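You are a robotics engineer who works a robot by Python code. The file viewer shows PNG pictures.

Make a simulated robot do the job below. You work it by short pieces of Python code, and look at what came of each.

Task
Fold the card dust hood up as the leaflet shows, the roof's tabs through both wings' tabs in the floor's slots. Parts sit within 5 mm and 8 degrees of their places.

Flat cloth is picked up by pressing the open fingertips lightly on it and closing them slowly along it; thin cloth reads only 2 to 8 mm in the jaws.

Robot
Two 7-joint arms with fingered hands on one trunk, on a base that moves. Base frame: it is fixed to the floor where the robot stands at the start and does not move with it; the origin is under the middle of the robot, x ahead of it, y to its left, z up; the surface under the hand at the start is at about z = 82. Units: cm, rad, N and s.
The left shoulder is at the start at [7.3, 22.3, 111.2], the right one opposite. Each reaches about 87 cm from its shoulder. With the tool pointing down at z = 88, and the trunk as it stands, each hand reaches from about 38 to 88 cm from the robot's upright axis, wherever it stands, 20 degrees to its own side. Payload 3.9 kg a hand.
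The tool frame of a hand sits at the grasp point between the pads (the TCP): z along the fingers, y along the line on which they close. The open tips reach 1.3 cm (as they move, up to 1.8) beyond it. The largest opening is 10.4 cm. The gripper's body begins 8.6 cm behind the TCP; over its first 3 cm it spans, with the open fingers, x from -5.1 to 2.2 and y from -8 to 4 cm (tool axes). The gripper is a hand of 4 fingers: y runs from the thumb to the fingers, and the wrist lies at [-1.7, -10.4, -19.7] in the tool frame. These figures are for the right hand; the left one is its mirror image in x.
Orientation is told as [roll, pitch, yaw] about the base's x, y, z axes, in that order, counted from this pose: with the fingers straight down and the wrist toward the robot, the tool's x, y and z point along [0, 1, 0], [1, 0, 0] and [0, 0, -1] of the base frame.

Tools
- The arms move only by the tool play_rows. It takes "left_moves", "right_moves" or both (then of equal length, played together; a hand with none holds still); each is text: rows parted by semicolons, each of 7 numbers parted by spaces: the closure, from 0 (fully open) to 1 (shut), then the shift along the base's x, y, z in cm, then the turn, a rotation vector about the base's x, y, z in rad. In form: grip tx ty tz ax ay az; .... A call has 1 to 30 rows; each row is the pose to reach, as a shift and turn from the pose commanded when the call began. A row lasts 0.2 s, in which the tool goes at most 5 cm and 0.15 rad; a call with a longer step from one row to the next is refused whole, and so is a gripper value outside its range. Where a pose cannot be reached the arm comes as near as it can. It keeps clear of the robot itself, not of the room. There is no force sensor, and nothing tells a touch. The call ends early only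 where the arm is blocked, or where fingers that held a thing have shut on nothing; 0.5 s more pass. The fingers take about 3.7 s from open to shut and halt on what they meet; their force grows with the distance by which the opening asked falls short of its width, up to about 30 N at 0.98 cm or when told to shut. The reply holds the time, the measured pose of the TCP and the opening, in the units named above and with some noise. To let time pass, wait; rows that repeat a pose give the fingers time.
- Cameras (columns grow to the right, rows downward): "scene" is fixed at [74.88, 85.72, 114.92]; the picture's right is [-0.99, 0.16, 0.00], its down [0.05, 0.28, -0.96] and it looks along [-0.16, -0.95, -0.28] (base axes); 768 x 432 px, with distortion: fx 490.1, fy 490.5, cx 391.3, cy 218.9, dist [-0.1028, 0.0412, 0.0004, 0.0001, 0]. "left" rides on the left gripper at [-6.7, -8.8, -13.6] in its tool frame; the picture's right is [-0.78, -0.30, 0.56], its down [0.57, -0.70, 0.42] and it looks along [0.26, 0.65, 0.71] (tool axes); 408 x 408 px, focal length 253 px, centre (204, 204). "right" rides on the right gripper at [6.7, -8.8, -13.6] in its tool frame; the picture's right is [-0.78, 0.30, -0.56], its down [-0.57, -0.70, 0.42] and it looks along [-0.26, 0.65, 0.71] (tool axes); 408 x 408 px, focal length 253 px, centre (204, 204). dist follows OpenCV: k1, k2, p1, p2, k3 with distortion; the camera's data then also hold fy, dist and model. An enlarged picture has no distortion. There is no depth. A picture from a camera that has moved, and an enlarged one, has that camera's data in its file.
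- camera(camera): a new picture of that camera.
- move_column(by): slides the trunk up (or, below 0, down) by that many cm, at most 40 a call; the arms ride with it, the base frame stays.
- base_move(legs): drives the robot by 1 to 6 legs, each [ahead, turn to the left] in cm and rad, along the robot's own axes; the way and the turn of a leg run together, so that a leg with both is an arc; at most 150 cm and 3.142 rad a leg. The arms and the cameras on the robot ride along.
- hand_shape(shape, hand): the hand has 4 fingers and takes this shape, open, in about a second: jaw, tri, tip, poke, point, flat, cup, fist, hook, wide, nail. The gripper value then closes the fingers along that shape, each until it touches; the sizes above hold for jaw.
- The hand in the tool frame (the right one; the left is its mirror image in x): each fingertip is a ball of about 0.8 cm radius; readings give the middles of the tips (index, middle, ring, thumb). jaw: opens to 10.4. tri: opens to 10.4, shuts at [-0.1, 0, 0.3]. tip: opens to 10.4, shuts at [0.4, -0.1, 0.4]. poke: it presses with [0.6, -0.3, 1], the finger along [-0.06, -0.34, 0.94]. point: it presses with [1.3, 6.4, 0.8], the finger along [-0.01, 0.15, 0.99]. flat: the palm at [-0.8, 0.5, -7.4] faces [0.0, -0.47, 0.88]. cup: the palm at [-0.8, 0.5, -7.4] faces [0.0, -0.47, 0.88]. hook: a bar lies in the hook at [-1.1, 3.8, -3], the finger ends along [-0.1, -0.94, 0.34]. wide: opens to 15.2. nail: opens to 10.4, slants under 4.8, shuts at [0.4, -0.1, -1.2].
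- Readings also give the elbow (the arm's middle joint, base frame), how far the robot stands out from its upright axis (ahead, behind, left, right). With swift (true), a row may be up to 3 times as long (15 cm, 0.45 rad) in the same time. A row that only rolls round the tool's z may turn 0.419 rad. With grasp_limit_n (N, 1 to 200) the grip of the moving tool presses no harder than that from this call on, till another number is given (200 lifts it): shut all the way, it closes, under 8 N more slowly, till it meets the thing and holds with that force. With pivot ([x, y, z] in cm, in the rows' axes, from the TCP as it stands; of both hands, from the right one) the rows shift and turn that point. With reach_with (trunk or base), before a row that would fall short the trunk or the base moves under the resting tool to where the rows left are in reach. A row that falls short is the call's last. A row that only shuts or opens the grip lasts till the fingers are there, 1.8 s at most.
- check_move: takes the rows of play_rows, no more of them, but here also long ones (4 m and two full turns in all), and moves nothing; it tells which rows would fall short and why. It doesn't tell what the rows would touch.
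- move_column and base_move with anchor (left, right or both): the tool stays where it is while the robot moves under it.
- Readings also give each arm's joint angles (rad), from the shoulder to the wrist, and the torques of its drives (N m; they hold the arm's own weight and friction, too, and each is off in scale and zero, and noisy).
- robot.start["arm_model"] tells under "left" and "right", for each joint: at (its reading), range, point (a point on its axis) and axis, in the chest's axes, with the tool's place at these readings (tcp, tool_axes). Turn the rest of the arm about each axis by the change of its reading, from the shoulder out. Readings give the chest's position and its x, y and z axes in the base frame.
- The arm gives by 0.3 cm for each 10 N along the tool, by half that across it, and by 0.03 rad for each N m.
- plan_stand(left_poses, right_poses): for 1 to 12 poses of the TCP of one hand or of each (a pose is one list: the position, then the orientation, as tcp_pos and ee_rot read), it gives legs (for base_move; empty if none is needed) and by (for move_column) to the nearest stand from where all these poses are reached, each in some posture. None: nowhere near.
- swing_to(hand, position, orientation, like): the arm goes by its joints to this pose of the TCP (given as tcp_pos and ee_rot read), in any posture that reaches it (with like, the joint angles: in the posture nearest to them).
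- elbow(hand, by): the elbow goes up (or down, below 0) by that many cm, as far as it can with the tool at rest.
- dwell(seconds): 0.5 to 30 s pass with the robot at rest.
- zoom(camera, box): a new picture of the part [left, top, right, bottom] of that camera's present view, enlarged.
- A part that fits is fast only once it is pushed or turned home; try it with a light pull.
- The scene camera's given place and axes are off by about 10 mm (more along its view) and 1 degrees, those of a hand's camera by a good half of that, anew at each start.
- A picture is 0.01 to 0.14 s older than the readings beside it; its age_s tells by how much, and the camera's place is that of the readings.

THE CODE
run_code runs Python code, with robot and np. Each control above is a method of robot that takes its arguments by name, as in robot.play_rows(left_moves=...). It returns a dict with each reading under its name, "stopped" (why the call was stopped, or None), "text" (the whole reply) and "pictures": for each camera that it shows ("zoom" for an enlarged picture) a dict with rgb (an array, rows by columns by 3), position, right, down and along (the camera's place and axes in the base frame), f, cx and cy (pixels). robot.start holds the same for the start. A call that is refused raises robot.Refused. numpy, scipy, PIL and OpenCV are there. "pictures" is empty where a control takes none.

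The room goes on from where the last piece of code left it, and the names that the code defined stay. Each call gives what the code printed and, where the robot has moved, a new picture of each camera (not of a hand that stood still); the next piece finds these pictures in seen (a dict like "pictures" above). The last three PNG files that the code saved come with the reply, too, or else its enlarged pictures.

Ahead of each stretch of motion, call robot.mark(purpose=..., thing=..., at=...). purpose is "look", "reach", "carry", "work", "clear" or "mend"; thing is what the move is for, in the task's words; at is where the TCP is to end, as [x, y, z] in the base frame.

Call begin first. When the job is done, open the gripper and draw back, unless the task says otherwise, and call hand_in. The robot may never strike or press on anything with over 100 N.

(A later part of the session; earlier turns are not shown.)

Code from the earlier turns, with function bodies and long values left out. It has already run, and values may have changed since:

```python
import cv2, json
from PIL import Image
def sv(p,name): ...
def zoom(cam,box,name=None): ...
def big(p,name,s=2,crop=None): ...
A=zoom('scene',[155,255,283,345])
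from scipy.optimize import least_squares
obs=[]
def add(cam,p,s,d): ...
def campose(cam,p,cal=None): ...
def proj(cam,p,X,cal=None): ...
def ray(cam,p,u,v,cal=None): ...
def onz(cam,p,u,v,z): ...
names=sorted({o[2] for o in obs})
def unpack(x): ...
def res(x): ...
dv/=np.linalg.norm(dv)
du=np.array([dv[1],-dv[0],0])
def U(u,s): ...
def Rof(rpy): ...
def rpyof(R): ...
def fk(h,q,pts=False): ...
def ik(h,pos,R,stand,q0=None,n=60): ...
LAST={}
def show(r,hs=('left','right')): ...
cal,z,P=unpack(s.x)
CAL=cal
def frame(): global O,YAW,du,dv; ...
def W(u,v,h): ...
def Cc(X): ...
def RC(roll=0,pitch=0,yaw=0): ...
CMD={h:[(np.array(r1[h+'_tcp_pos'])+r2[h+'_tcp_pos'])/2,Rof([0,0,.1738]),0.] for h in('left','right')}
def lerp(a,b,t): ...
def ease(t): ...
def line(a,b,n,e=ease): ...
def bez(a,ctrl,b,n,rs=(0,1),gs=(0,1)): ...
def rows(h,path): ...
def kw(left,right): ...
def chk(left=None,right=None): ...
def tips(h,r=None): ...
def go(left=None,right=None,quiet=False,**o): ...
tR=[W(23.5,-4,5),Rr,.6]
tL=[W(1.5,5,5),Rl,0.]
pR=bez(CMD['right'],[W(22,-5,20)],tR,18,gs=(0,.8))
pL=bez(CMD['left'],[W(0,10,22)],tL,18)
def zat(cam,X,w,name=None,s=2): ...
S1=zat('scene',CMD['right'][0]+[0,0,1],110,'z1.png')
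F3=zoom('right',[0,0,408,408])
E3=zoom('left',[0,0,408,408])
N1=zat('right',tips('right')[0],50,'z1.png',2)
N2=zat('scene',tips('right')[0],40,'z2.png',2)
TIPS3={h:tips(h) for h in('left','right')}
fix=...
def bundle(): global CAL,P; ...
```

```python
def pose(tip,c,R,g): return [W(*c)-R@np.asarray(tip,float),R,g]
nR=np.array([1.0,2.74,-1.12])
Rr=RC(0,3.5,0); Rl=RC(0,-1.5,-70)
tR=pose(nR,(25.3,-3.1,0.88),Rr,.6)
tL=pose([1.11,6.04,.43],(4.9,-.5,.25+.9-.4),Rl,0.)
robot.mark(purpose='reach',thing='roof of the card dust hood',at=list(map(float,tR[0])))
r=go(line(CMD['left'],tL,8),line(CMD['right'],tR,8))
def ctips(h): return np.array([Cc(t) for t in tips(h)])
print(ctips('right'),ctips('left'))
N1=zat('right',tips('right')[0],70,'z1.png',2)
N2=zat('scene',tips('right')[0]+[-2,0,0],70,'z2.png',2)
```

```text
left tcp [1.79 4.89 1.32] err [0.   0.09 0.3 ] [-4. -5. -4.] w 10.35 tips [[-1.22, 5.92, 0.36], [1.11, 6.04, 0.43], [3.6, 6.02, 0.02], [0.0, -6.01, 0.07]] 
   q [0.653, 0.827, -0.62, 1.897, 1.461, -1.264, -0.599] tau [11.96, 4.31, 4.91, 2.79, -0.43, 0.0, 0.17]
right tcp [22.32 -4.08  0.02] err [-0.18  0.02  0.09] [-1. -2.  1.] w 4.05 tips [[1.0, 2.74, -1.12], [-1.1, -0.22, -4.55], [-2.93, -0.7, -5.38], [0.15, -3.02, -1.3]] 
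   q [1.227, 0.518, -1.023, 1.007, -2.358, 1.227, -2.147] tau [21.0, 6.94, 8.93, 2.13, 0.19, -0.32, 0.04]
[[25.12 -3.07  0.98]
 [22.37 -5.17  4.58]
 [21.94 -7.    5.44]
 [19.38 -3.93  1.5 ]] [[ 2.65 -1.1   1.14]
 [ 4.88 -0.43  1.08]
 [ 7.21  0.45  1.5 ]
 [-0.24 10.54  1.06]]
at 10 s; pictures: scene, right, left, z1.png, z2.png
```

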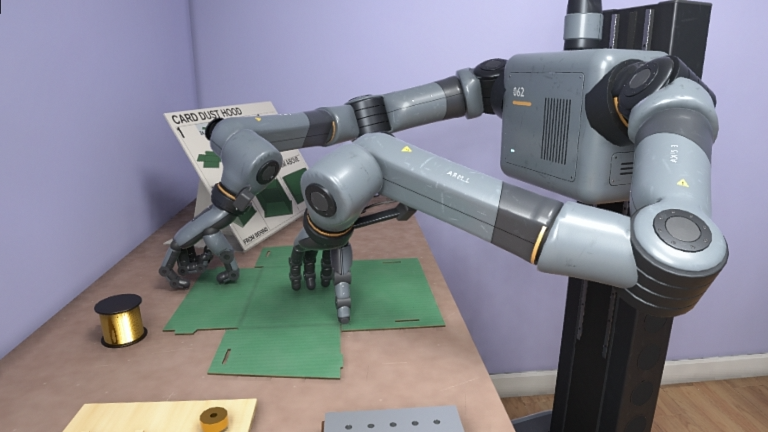

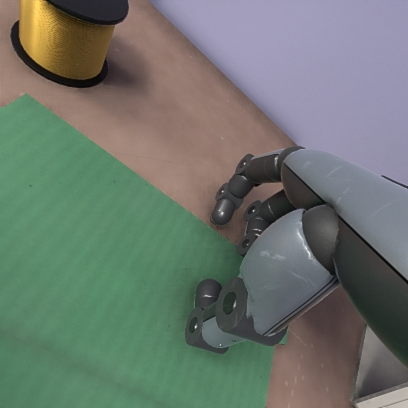

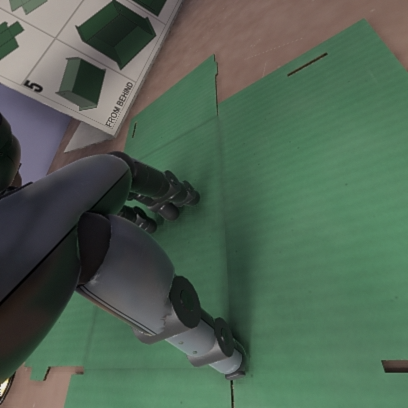

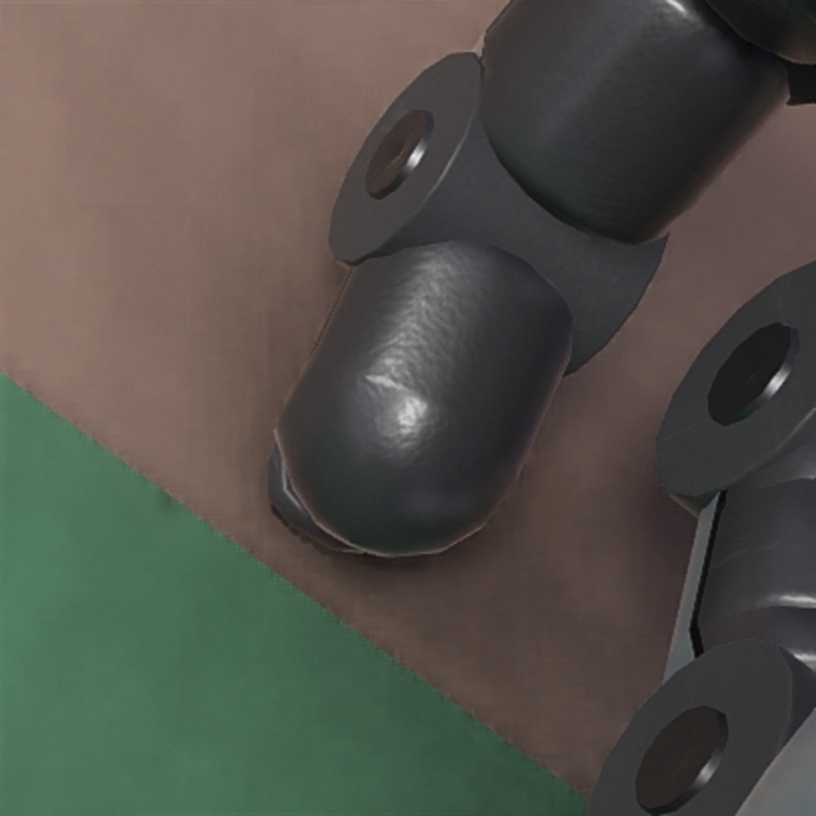

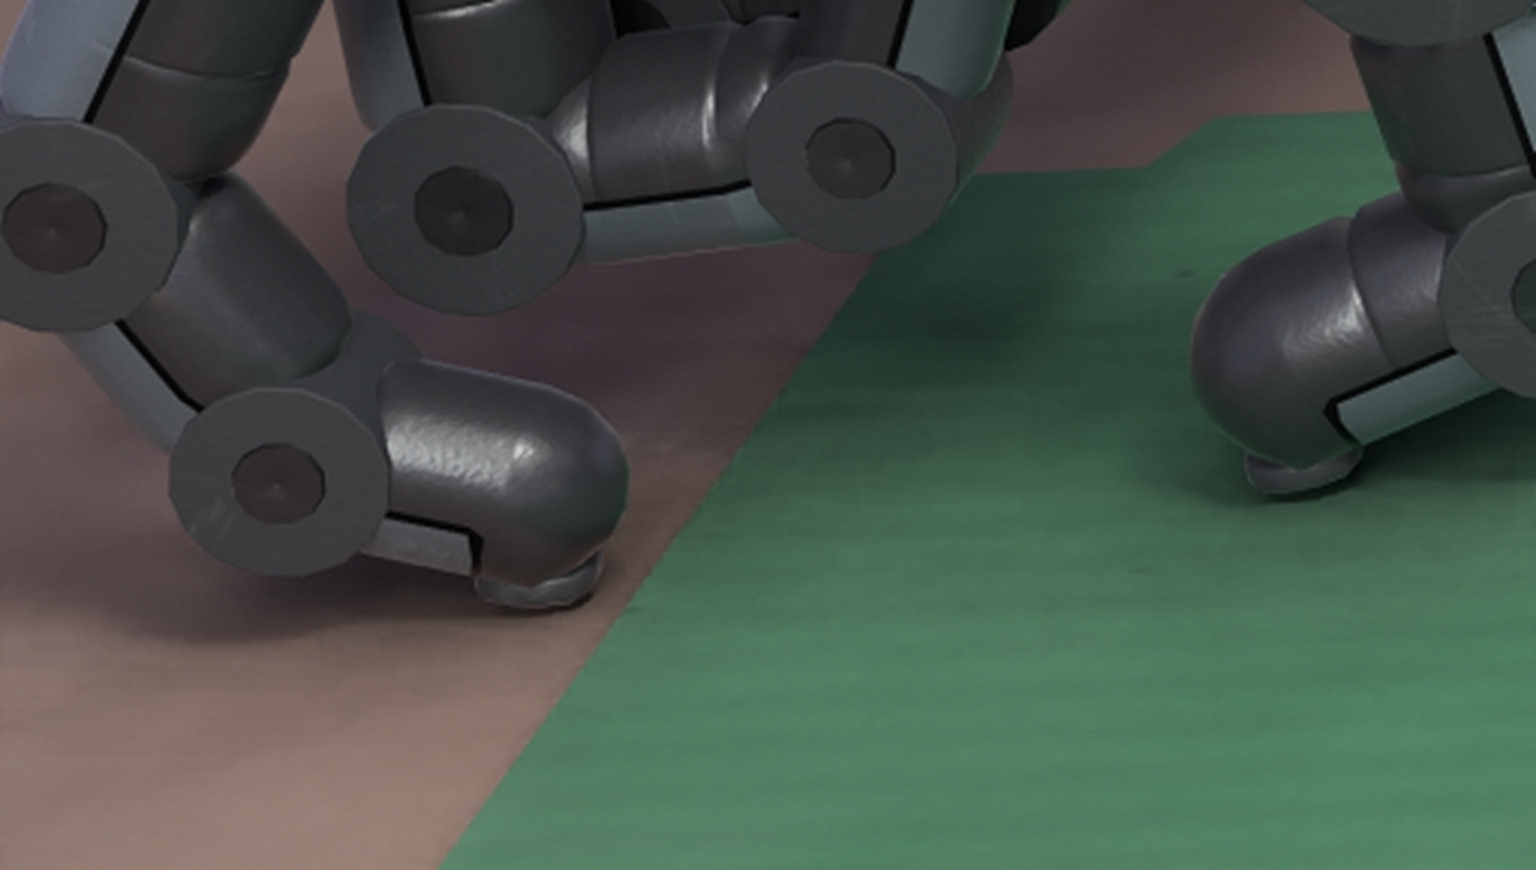

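```python
robot.mark(purpose='work',thing='roof of the card dust hood',at=list(map(float,W(11,-4,10))))
tau0={h:np.array(LAST[h+'_joint torques']) for h in('left','right')}
def force(h,t0,pt=None):
    q=LAST[h+'_joint angles']; T,Rt,ps,ax=fk(h,q,True); Rc=np.array(LAST['chest axes']).T
    if pt is not None: T=T+Rt@np.asarray(pt)
    J=np.cross(ax,T-ps)/100; w=1/np.array([.4,.4,.3,.3,.08,.08,.05]); d=np.array(LAST[h+'_joint torques'])-t0
    f=np.linalg.lstsq(J*w[:,None],d*w,rcond=None)[0]; f=Rc@f
    return np.array([f@du,f@dv,f[2]])
a=pose(nR,(25.15,-3.1,0.81),Rr,.6); b=pose(nR,(24.76,-3.1,0.81),Rr,.6)
r=go(None,[a]+line(a,b,3,lambda t:t))
print(ctips('right'),force('right',tau0['right'],nR),force('left',tau0['left']))
N1=zat('right',tips('right')[0],70,'z1.png',2)
N2=zat('scene',tips('right')[0]+[-2,0,0],70,'z2.png',2)
```

```text
left tcp [1.79 4.87 1.36] err [0.   0.07 0.34] [-5. -6. -4.] w 10.41 tips [[-1.22, 5.92, 0.36], [1.11, 6.04, 0.43], [3.6, 6.02, 0.02], [0.0, -6.01, 0.07]] 
   q [0.651, 0.827, -0.618, 1.897, 1.461, -1.264, -0.599] tau [11.58, 4.96, 4.22, 3.33, -0.49, 0.1, 0.17]
right tcp [22.03 -4.03  0.15] err [0.08 0.07 0.29] [ 1. -2. -1.] w 4.14 tips [[0.98, 2.77, -1.05], [-1.1, -0.22, -4.55], [-2.93, -0.7, -5.38], [0.15, -3.02, -1.3]] 
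   q [1.222, 0.529, -1.028, 1.037, -2.36, 1.237, -2.128] tau [19.92, 5.77, 8.61, 2.8, 0.23, -0.26, 0.09]
[[24.86 -3.05  1.04]
 [22.08 -5.13  4.7 ]
 [21.65 -6.96  5.56]
 [19.1  -3.87  1.63]] [-0.16  0.68 -1.47] [ 0.5  -0.4  -0.97]
at 11 s; pictures: scene, right, z1.png, z2.png
```

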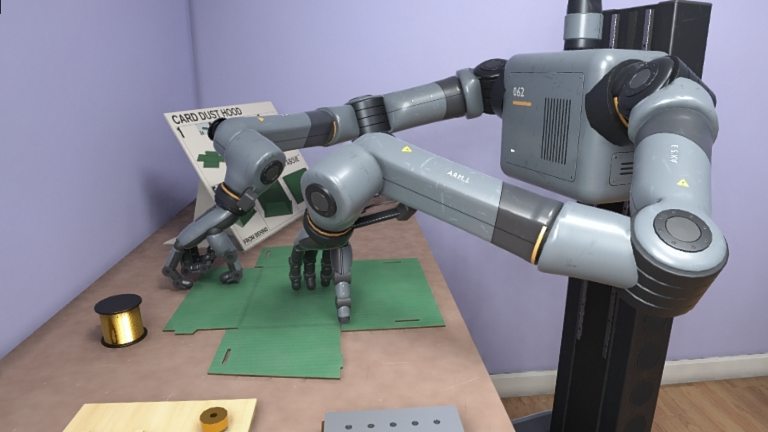

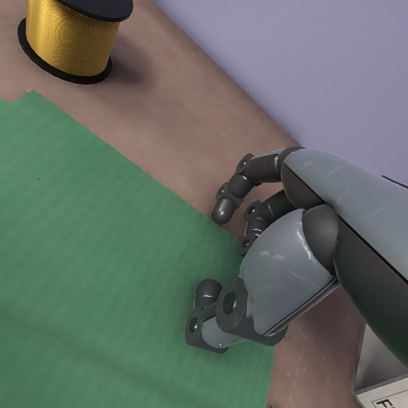

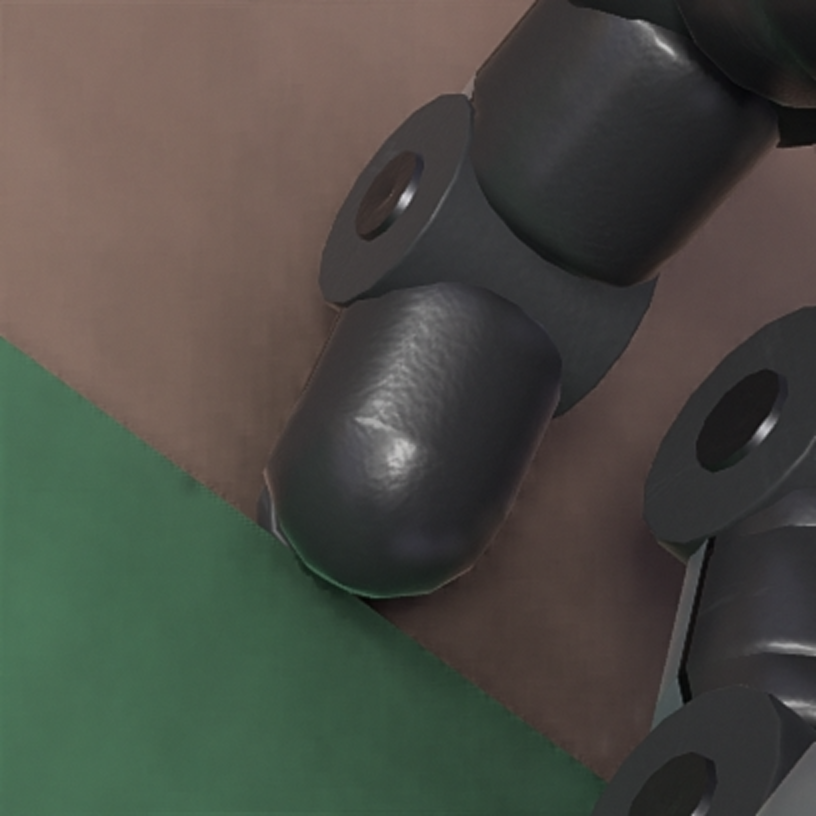

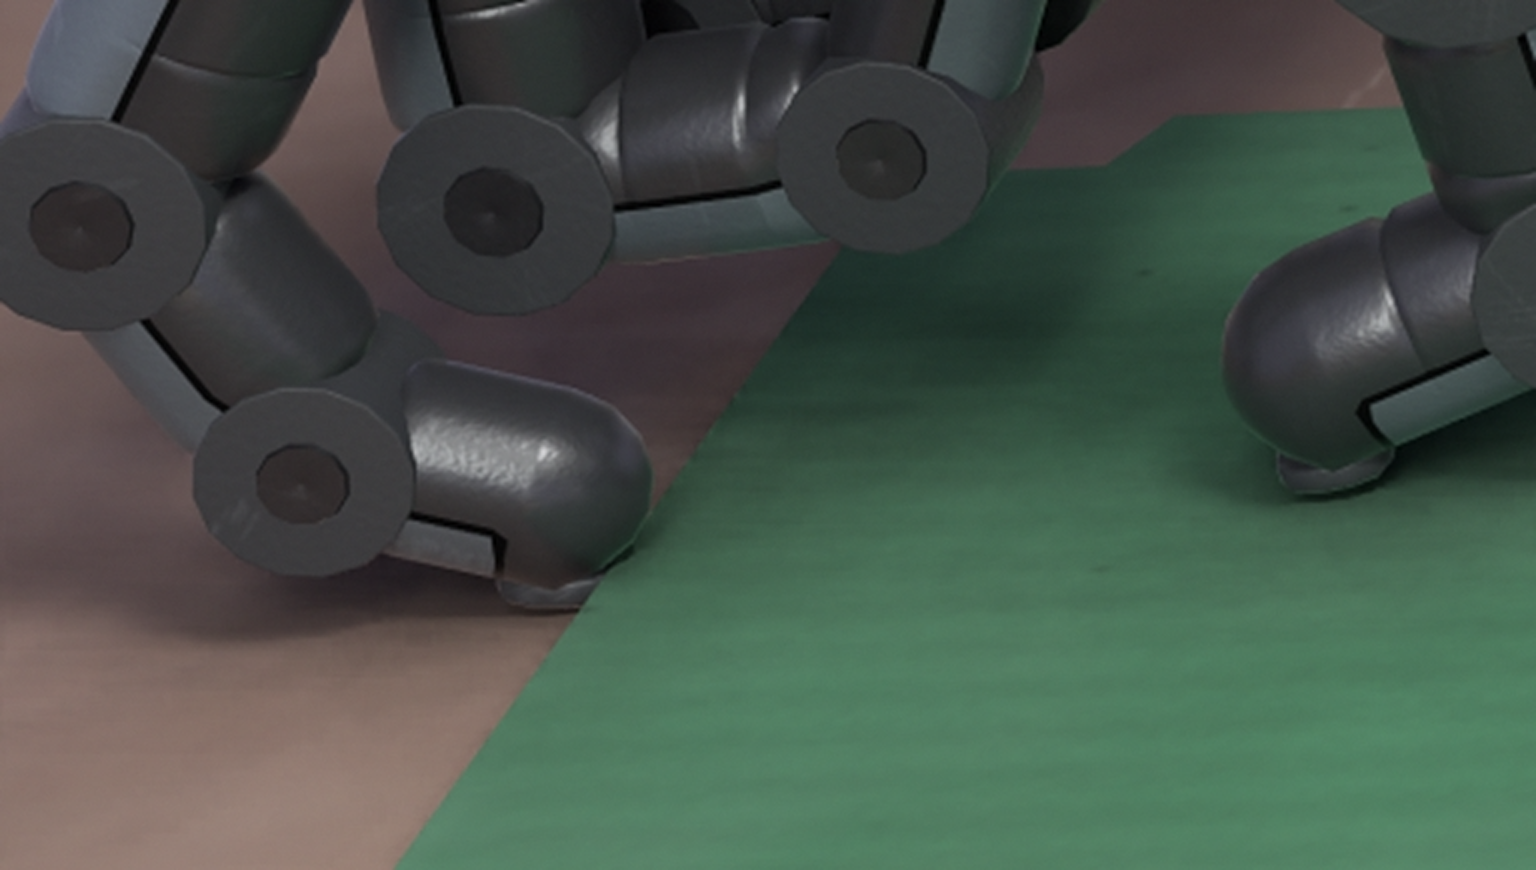

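```python
b=pose(nR,(24.55,-3.1,0.81),Rr,.6)
r=go(None,line(CMD['right'],b,2,lambda t:t))
print(ctips('right'),force('right',tau0['right'],nR),force('left',tau0['left']))
N1=zoom('right',[186,180,256,250]); big(N1,'z1.png')
N2=zoom('scene',[155,258,235,303]); big(N2,'z2.png')
def overlay(cam,p,name,s,polys,col=(255,0,255)):
    im=cv2.resize(p['rgb'],None,fx=s,fy=s,interpolation=cv2.INTER_CUBIC)
    for pl in polys:
        o,R=campose(cam,p); pl=np.array(pl)
        if ((pl-o)@R[:,2]).min()<1: continue
        q=(proj(cam,p,pl)+.5)*s-.5; cv2.polylines(im,[np.round(q*16).astype(np.int32)],True,col,1,cv2.LINE_AA,4)
    Image.fromarray(im).save(name)
T=.25
def mir(a): return a+[(u,-v) for u,v in a[::-1]]
PAN=dict(floor=[mir([(0,12.85),(-14,12.85)]),[(-7.29,10.82),(-10.69,10.82),(-10.69,11.23),(-7.29,11.23)],[(-7.29,-10.82),(-10.69,-10.82),(-10.69,-11.23),(-7.29,-11.23)]],
 back=[mir([(0,11.03),(14.03,11.03)])],
 roof=[mir([(14.03,10.84),(19.5,10.84),(19.81,11.91),(22.19,11.91),(22.53,10.84),(24.2,10.84)])],
 wL=[[(.2,11.03),(13.85,11.03),(13.85,11.42),(15.52,11.42),(15.52,21.45),(.2,23.63),(.2,21.56),(-.12,21.39),(-.12,18.68),(.2,18.51)],[(14.235,16.32),(13.81,16.32),(13.81,19.7),(14.235,19.7)]])
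PAN['wR']=[[(u,-v) for u,v in pl] for pl in PAN['wL']]
HH=.125
def rot2(a,b,a0,b0,t): c,s_=np.cos(t),np.sin(t); return a0+(a-a0)*c-(b-b0)*s_, b0+(a-a0)*s_+(b-b0)*c
def fold(pan,u,v,h,an):
    if pan=='roof': u,h=rot2(u,h,14.03,HH,np.radians(an.get('roof',0)))
    if pan=='wL': v,h=rot2(v,h,11.03,HH,np.radians(an.get('wL',0)))
    if pan=='wR': v,h=rot2(-v,h,11.03,HH,np.radians(an.get('wR',0))); v=-v
    if pan!='floor': u,h=rot2(u,h,0,HH,np.radians(an.get('back',0)))
    else: u,h=rot2(-u,h,0,HH,np.radians(an.get('floor',0))); u=-u
    u,v=rot2(u,v,0,0,np.radians(an.get('yaw',0)))
    return W(u+an.get('u',0),v+an.get('v',0),h+an.get('h',0))
def model(an,pans=None,h=T): return [[fold(k,u,v,h,an) for u,v in pl] for k in (pans or PAN) for pl in PAN[k]]
overlay('right',N1,'z1.png',2,model({},['roof'])); overlay('scene',N2,'z2.png',2,model({},['roof']))
```

```text
left tcp [1.8  4.87 1.36] err [0.01 0.07 0.34] [-5. -6. -4.] w 10.41 tips [[-1.22, 5.92, 0.36], [1.11, 6.04, 0.43], [3.6, 6.02, 0.02], [0.0, -6.01, 0.07]] 
   q [0.651, 0.827, -0.618, 1.897, 1.463, -1.264, -0.6] tau [11.99, 4.88, 4.0, 2.94, -0.6, 0.14, 0.19]
right tcp [21.66 -4.14  0.09] err [-0.09 -0.04  0.23] [ 1. -2. -1.] w 4.3 tips [[1.05, 2.9, -1.14], [-1.1, -0.22, -4.55], [-2.93, -0.7, -5.38], [0.15, -3.02, -1.3]] 
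   q [1.222, 0.534, -1.03, 1.049, -2.358, 1.243, -2.122] tau [20.52, 4.35, 9.16, 2.64, 0.5, -0.05, 0.01]
[[24.62 -3.1   1.06]
 [21.71 -5.25  4.64]
 [21.28 -7.08  5.5 ]
 [18.72 -3.99  1.57]] [-2.3   0.25 -0.17] [ 1.07 -0.35 -1.43]
at 11 s; pictures: scene, z1.png, z2.png
```

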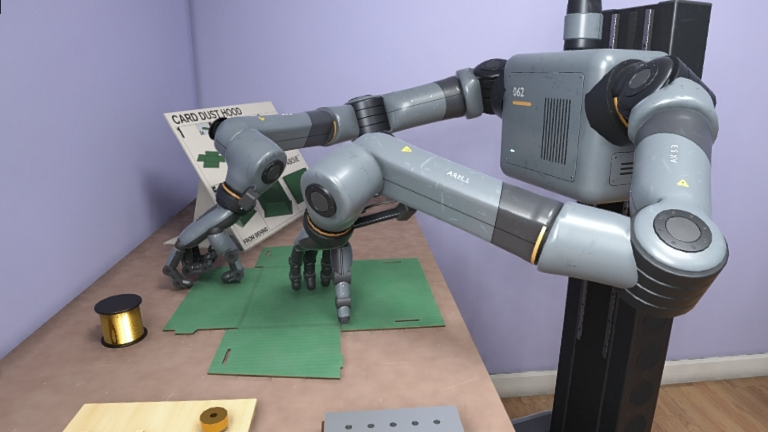

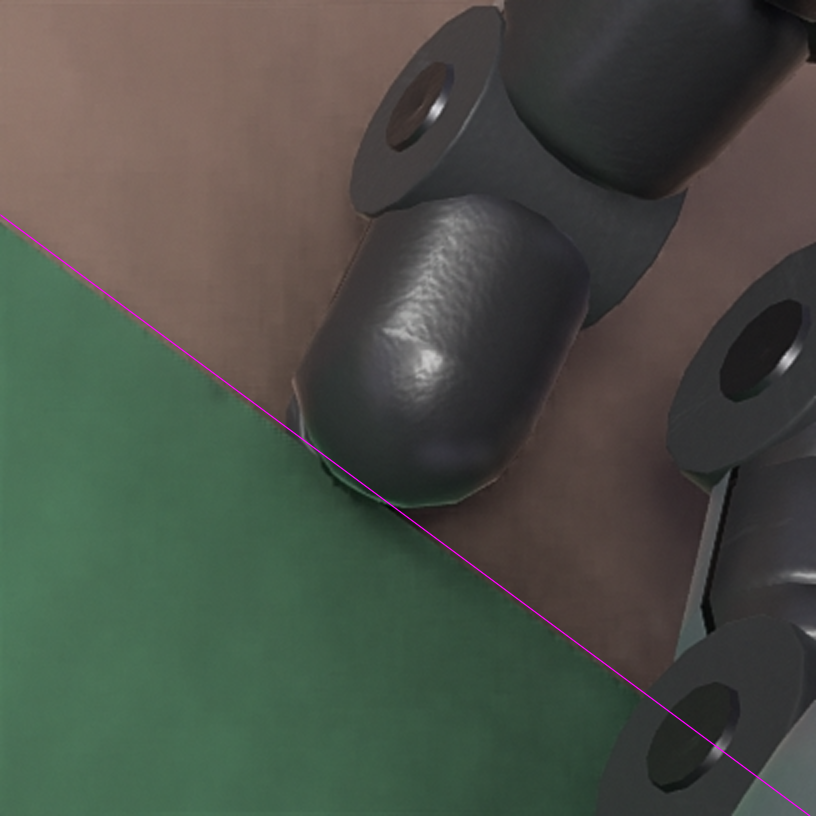

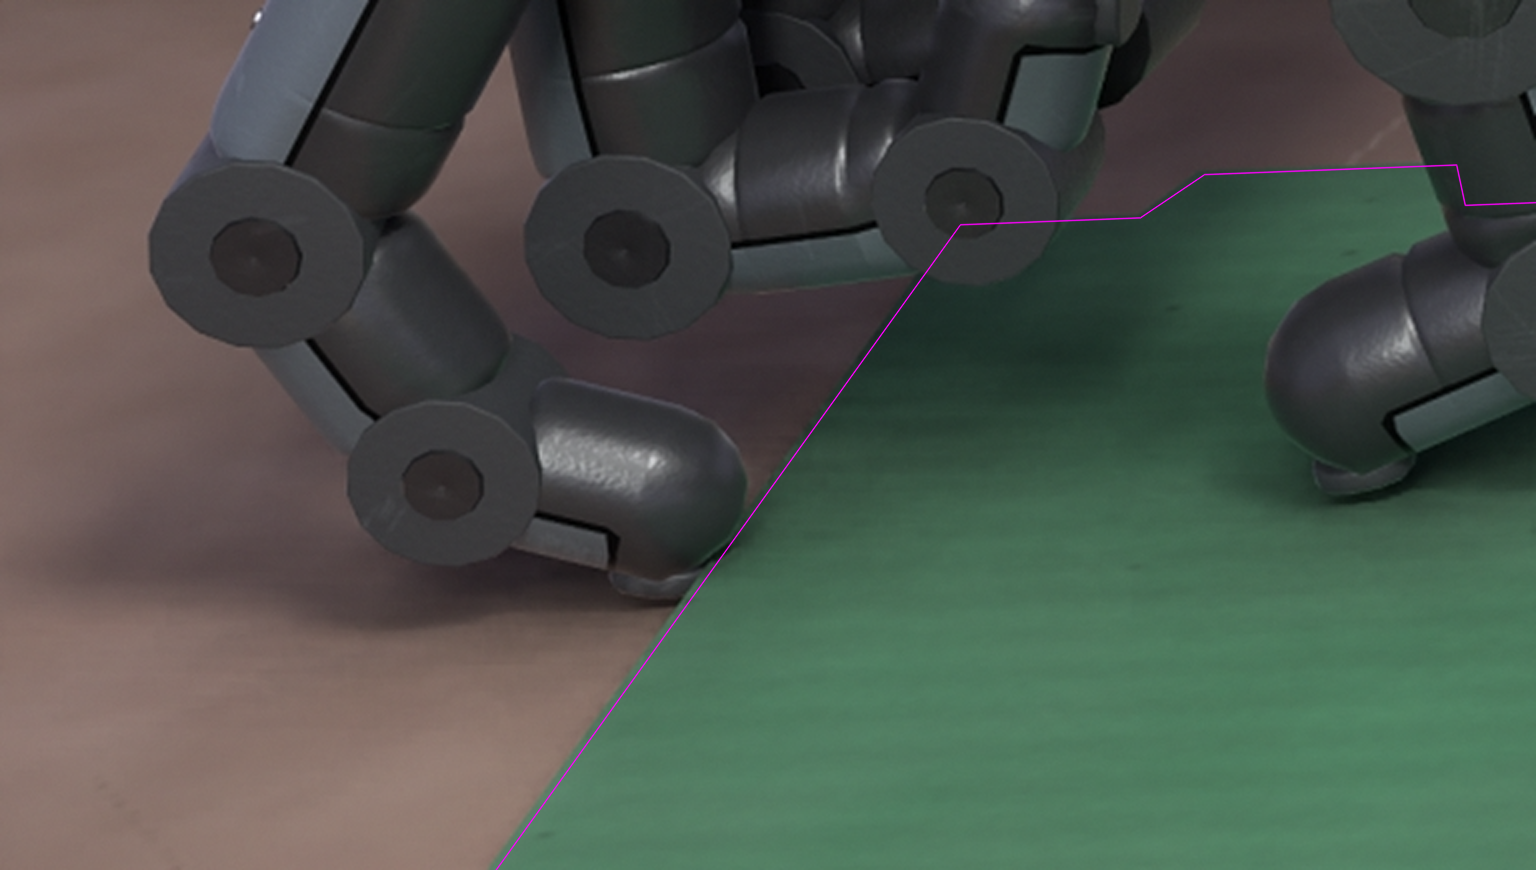

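```python
def roofarc(th,r=9.77,R=None,g=.6):
    t=np.radians(th); return pose(nR,(14.63+r*np.cos(t),-3.1,.825+r*np.sin(t)),Rr if R is None else R,g)
r=go(None,[roofarc(t) for t in (0,1,3,6,10,14,18,22,25)])
print(ctips('right'),force('right',tau0['right'],nR),force('left',tau0['left']))
N1=zoom('right',[186,180,256,250]); N2=zoom('scene',[140,215,290,345])
overlay('right',N1,'z1.png',2,model({'roof':25},['roof'])); overlay('scene',N2,'z2.png',2,model({'roof':25},['roof']))
```

```text
left tcp [1.77 4.89 1.44] err [-0.02  0.09  0.42] [-0. -6. -9.] w 9.42 tips [[-1.22, 5.92, 0.36], [1.11, 6.04, 0.43], [3.6, 6.02, 0.02], [-0.01, -5.69, 0.03]] 
   q [0.656, 0.826, -0.621, 1.895, 1.461, -1.267, -0.599] tau [11.93, 4.53, 5.14, 2.64, -0.6, 0.1, 0.12]
right tcp [20.55 -4.19  4.09] err [-0.13 -0.09  0.09] [ 1. -2.  1.] w 4.09 tips [[0.97, 2.73, -1.13], [-1.1, -0.22, -4.55], [-2.93, -0.7, -5.38], [0.15, -3.02, -1.3]] 
   q [1.262, 0.588, -1.016, 1.145, -2.318, 1.326, -2.105] tau [20.08, 6.51, 9.96, 2.2, -0.05, -0.45, 0.12]
[[23.34 -3.21  5.06]
 [20.6  -5.29  8.64]
 [20.17 -7.12  9.5 ]
 [17.61 -4.04  5.57]] [ 1.23  0.5  -0.28] [ 0.83  0.29 -0.17]
at 15 s; pictures: scene, right, left, z1.png, z2.png
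```

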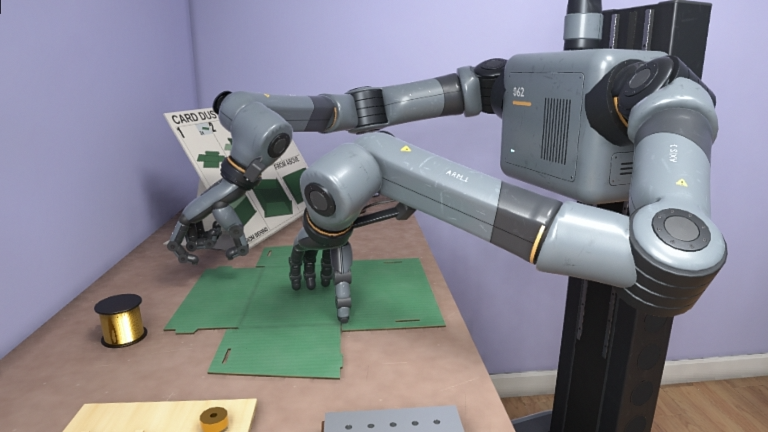

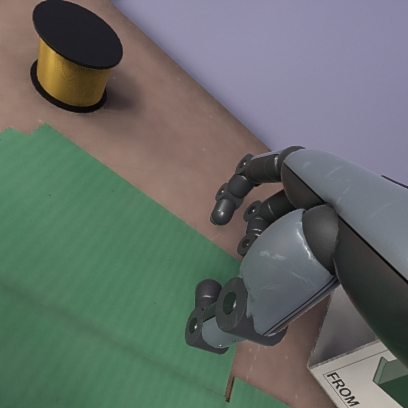

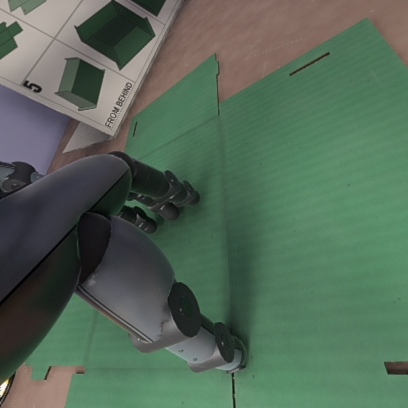

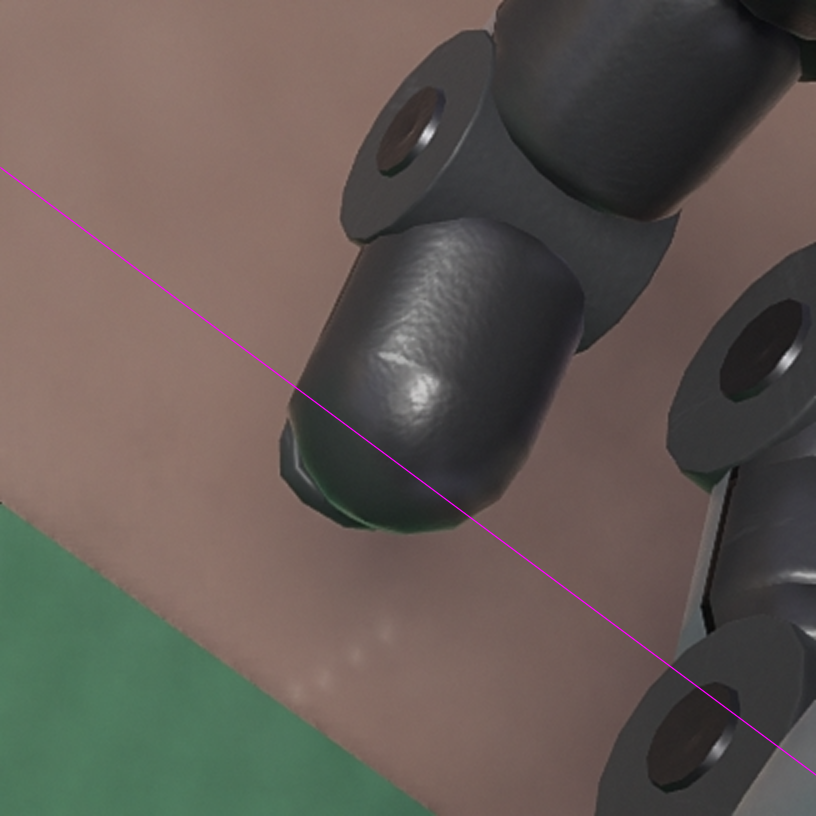

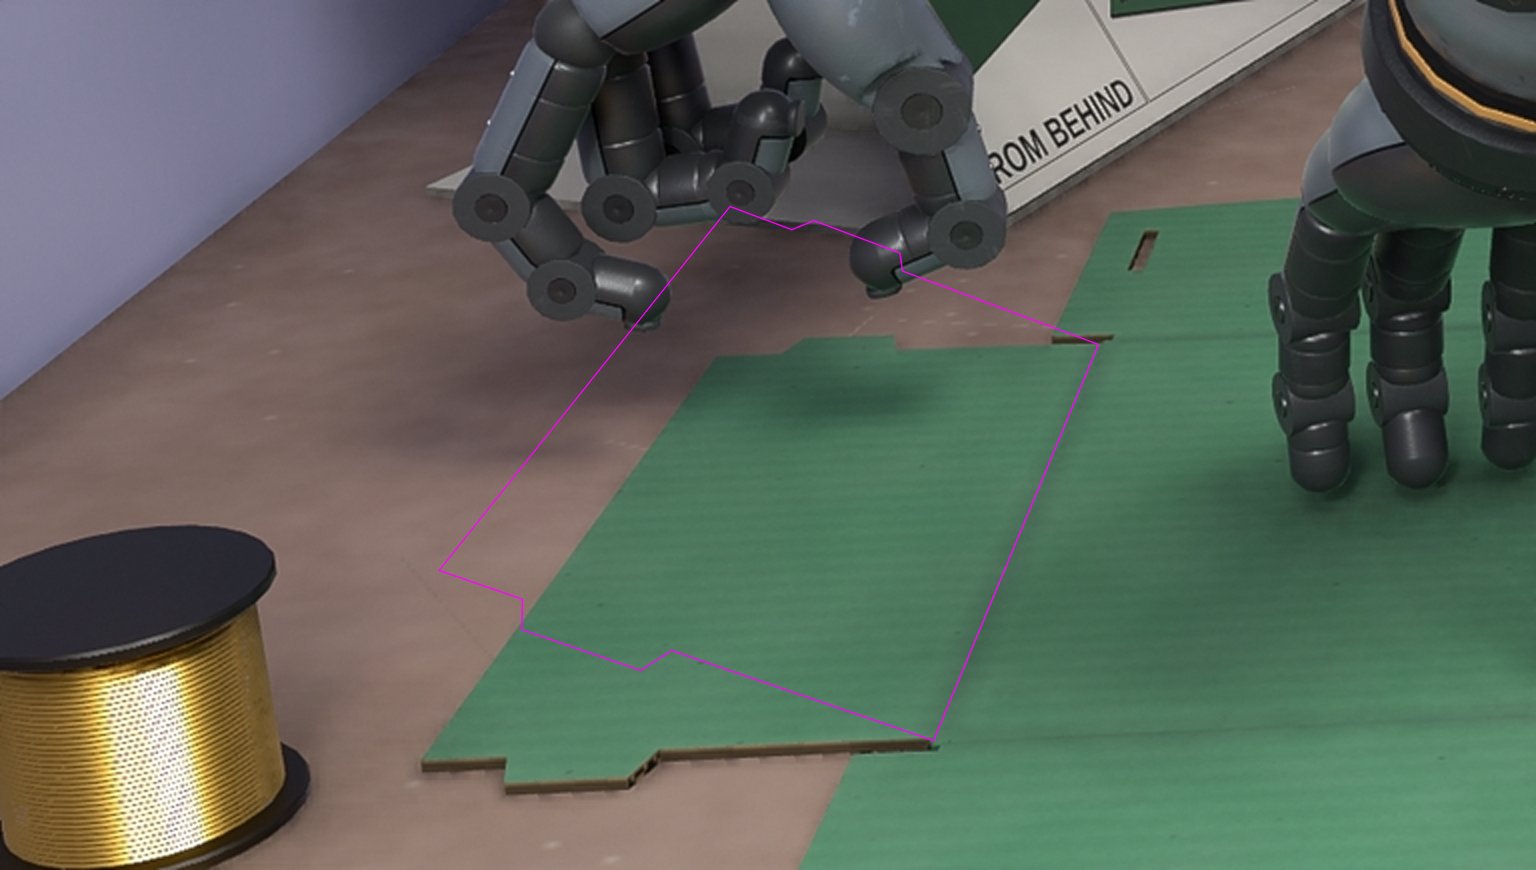

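```python
A2=zoom('scene',[155,255,283,345]); big(A2,'z1.png')
big(zoom('scene',[270,230,400,335]),'z2.png')
a=cv2.resize(A['rgb'][320:410,90:330],None,fx=6,fy=6,interpolation=cv2.INTER_CUBIC); b=cv2.resize(A2['rgb'][320:410,90:330],None,fx=6,fy=6,interpolation=cv2.INTER_CUBIC)
Image.fromarray(np.vstack([a,b])).save('z3.png'); print(LAST['text'])
```

```text
time_s: 14.3
left_tcp_pos: [72.94, 19.15, 83.37]
left_ee_rot: [0.006, -0.028, -1.305]
left_width: 9.42
left_shape: jaw
left_fingertips: [[-1.22, 5.92, 0.36], [1.11, 6.04, 0.43], [3.6, 6.02, 0.02], [-0.01, -5.69, 0.03]]
left_joint angles: [0.656, 0.826, -0.621, 1.895, 1.461, -1.267, -0.599]
left_joint torques: [11.93, 4.53, 5.14, 2.64, -0.6, 0.1, 0.12]
left_elbow: [40.7, 45.98, 97.19]
right_tcp_pos: [91.0, 8.71, 86.02]
right_ee_rot: [0.001, 0.059, -0.073]
right_width: 4.09
right_shape: nail
right_fingertips: [[0.97, 2.73, -1.13], [-1.1, -0.22, -4.55], [-2.93, -0.7, -5.38], [0.15, -3.02, -1.3]]
right_joint angles: [1.262, 0.588, -1.016, 1.145, -2.318, 1.326, -2.105]
right_joint torques: [20.08, 6.51, 9.96, 2.2, -0.05, -0.45, 0.12]
right_elbow: [63.13, -20.88, 107.17]
right joints allow a turn about the tool's z of: [1.047, -0.698]
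trunk travel left (down, up): [-56.5, 37.5]
robot x, y, heading: [21.64, 1.93, 0.173]
stands out: [76.4, 23.5, 48.1, 37.1]
chest position: [21.79, 1.78, 111.22]
chest axes: [[0.9853, 0.1709, 0.0008], [-0.1709, 0.9853, 0.0001], [-0.0008, -0.0002, 1.0]]
at 17 s; pictures: z1.png, z2.png, z3.png
```

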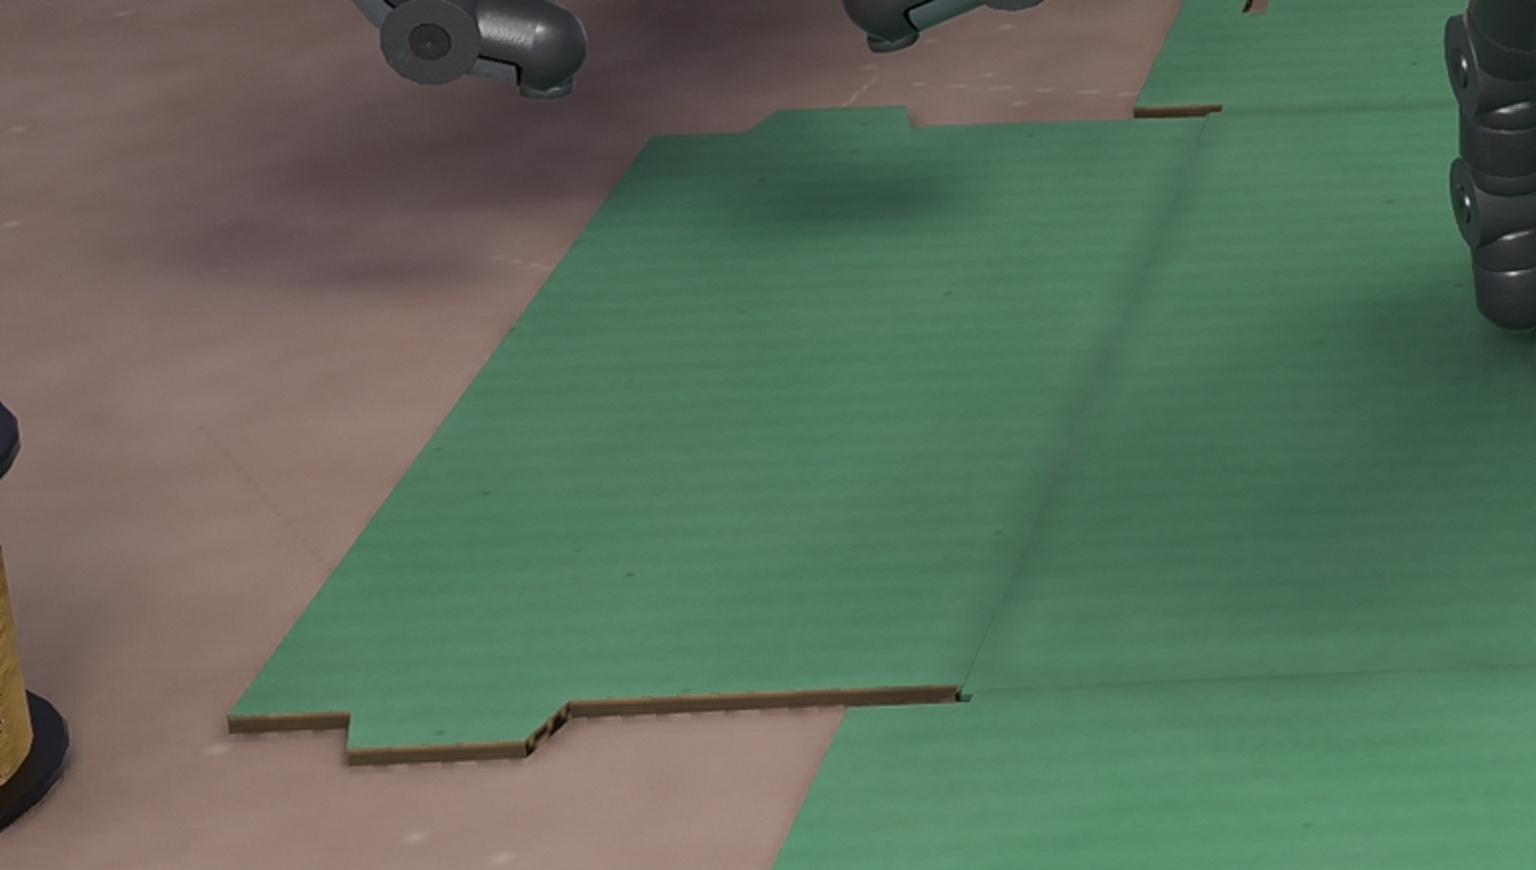

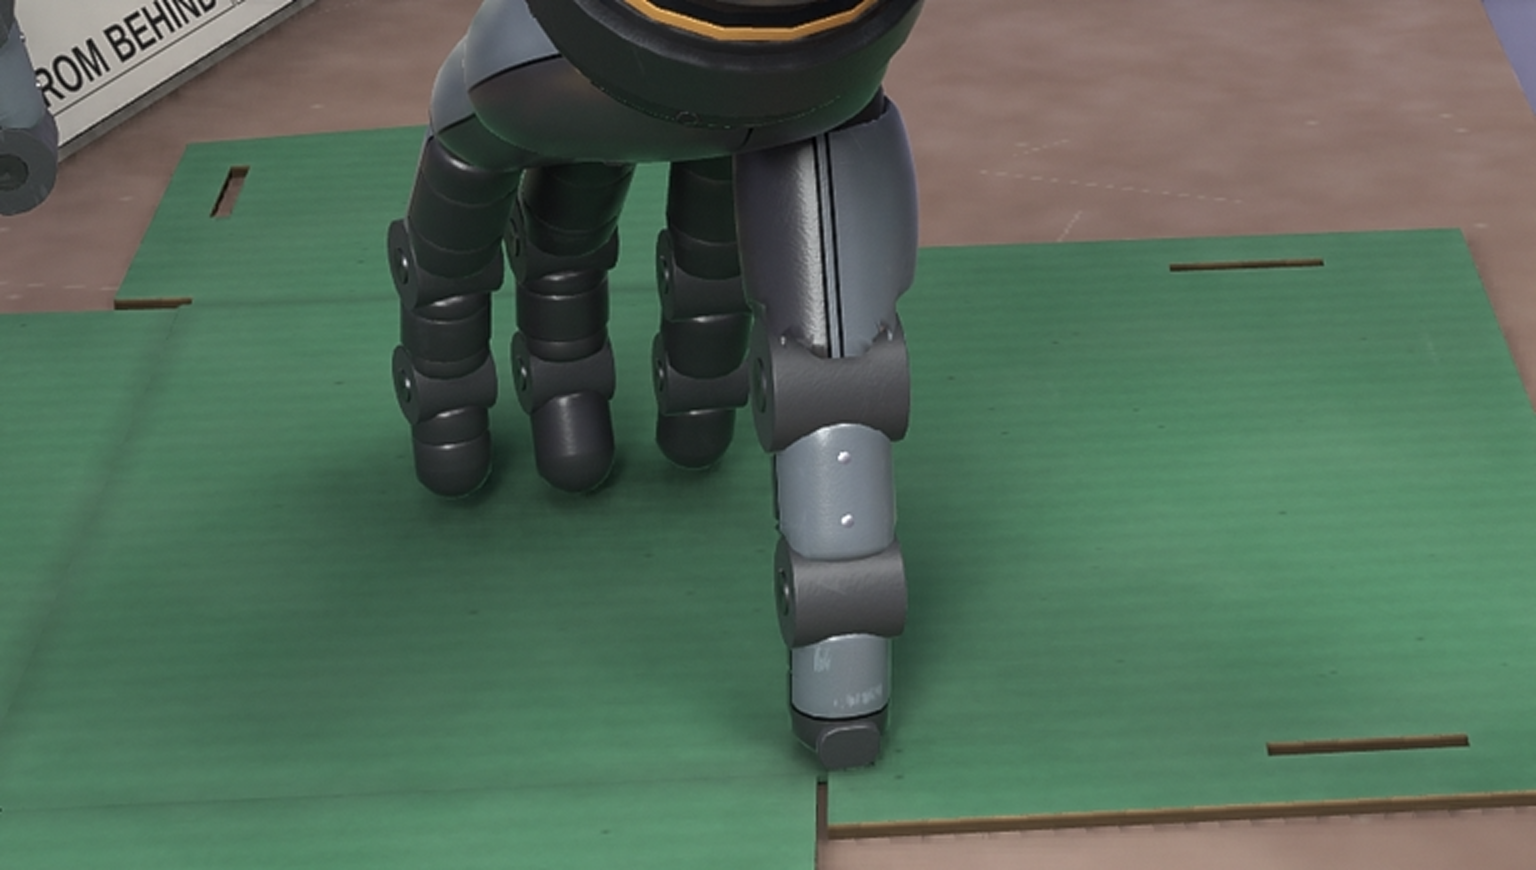

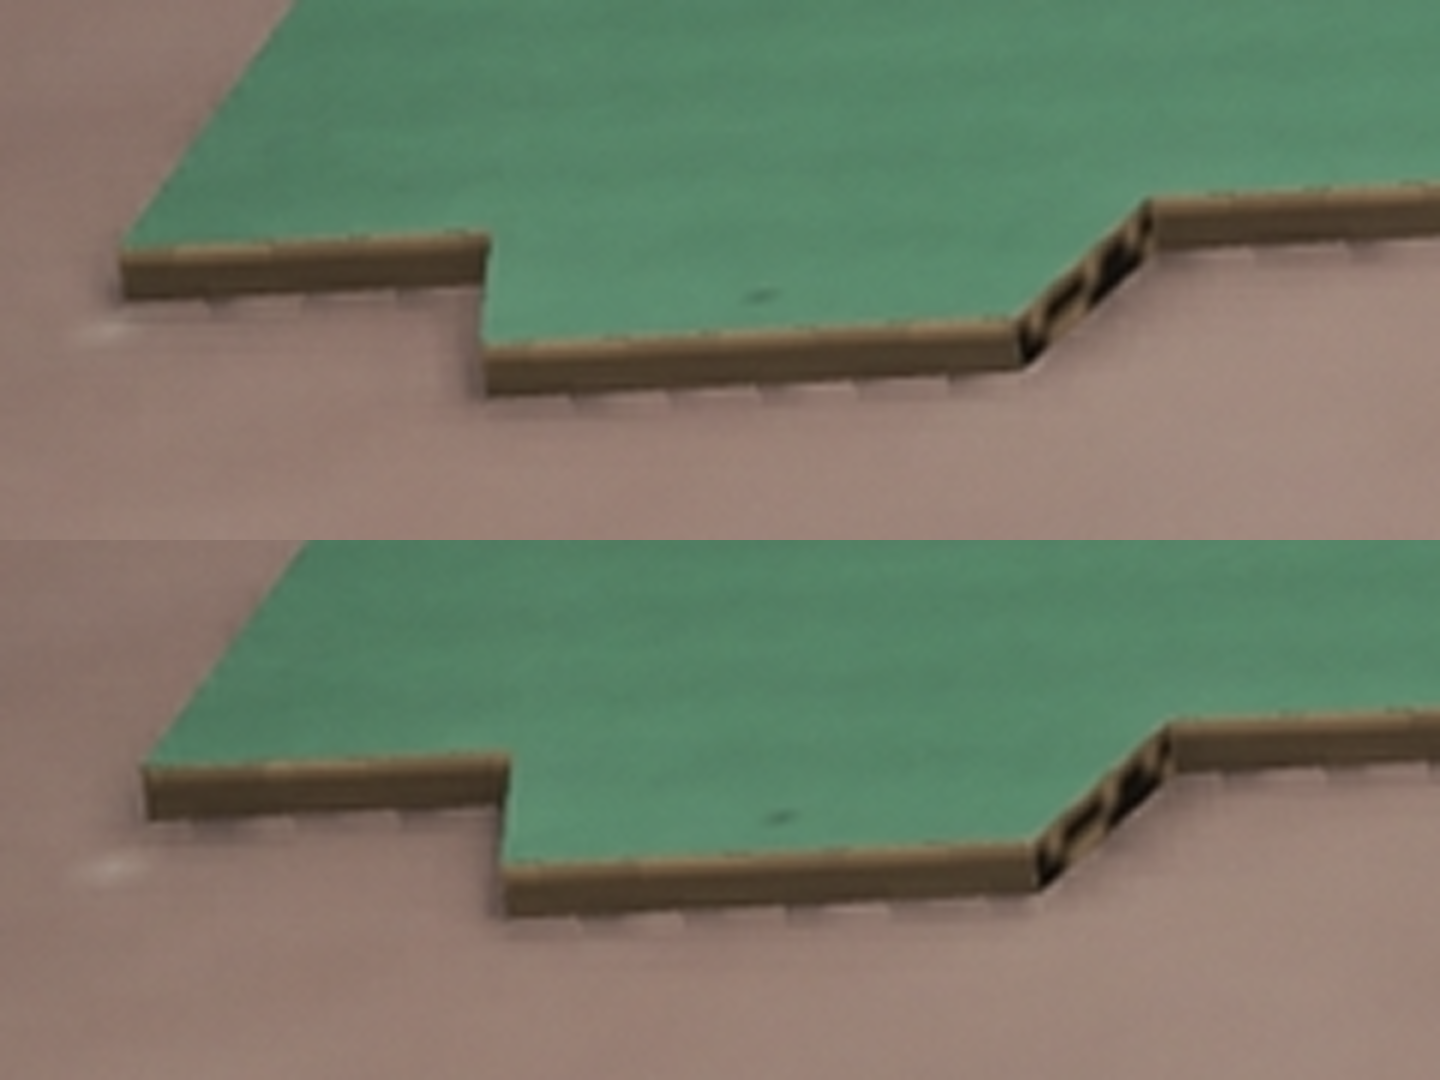

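```python
from scipy.ndimage import map_coordinates, gaussian_filter
def green(p):
    im=p['rgb'].astype(float); return gaussian_filter((im[...,1]-im[...,0])/(im.sum(-1)+30),.6)
def fitpts(items,an0,free,verbose=True):
    # items: (cam,pic,scale,panel,(u,v,h),(px,py))
    def rs(x):
        an=dict(an0); an.update(zip(free,x))
        return np.concatenate([proj(c,p,fold(k,*X,an))-[U(q[0],s),U(q[1],s)] for c,p,s,k,X,q in items])
    so=least_squares(rs,[an0.get(k,0) for k in free]); an=dict(an0); an.update(zip(free,np.round(so.x,3).tolist()))
    if verbose: print(an,'res',so.fun)
    return an
an=fitpts([('scene',A2,2,'roof',(24.2,10.84,T),(228,716)),('scene',A2,2,'roof',(24.2,-10.84,T),(651,136)),('scene',A2,2,'roof',(22.19,11.91,T),(348,749)),('scene',A2,2,'roof',(19.81,-11.91,T),(906,106)),('scene',A2,2,'wR',(15.52,-11.42,T),(1134,107)),('scene',A2,2,'wL',(15.52,11.42,T),(847,707))],{},['u','v','yaw'])
an0=fitpts([('scene',A,2,'roof',(24.2,10.84,T),(221,724)),('scene',A,2,'roof',(24.2,-10.84,T),(638,141)),('scene',A,2,'roof',(22.19,11.91,T),(342,756)),('scene',A,2,'roof',(19.81,-11.91,T),(894,109)),('scene',A,2,'wR',(15.52,-11.42,T),(1122,110)),('scene',A,2,'wL',(15.52,11.42,T),(841,712))],{},['u','v','yaw'])
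big(zoom('left',[150,270,280,400]),'z1.png'); big(zoom('left',[100,140,230,270]),'z2.png')
```

```text
{'u': -0.103, 'v': -0.018, 'yaw': -0.361} res [-0.3   0.44  0.77 -0.32  0.33 -0.32  0.07 -0.32 -0.95 -0.15  0.03  0.46]
{'u': 0.007, 'v': 0.017, 'yaw': 0.032} res [-0.7   0.09  0.71 -0.58  0.01 -0.34 -0.1   0.06 -0.67 -0.06  0.73  0.52]
at 20 s; pictures: z1.png, z2.png
```

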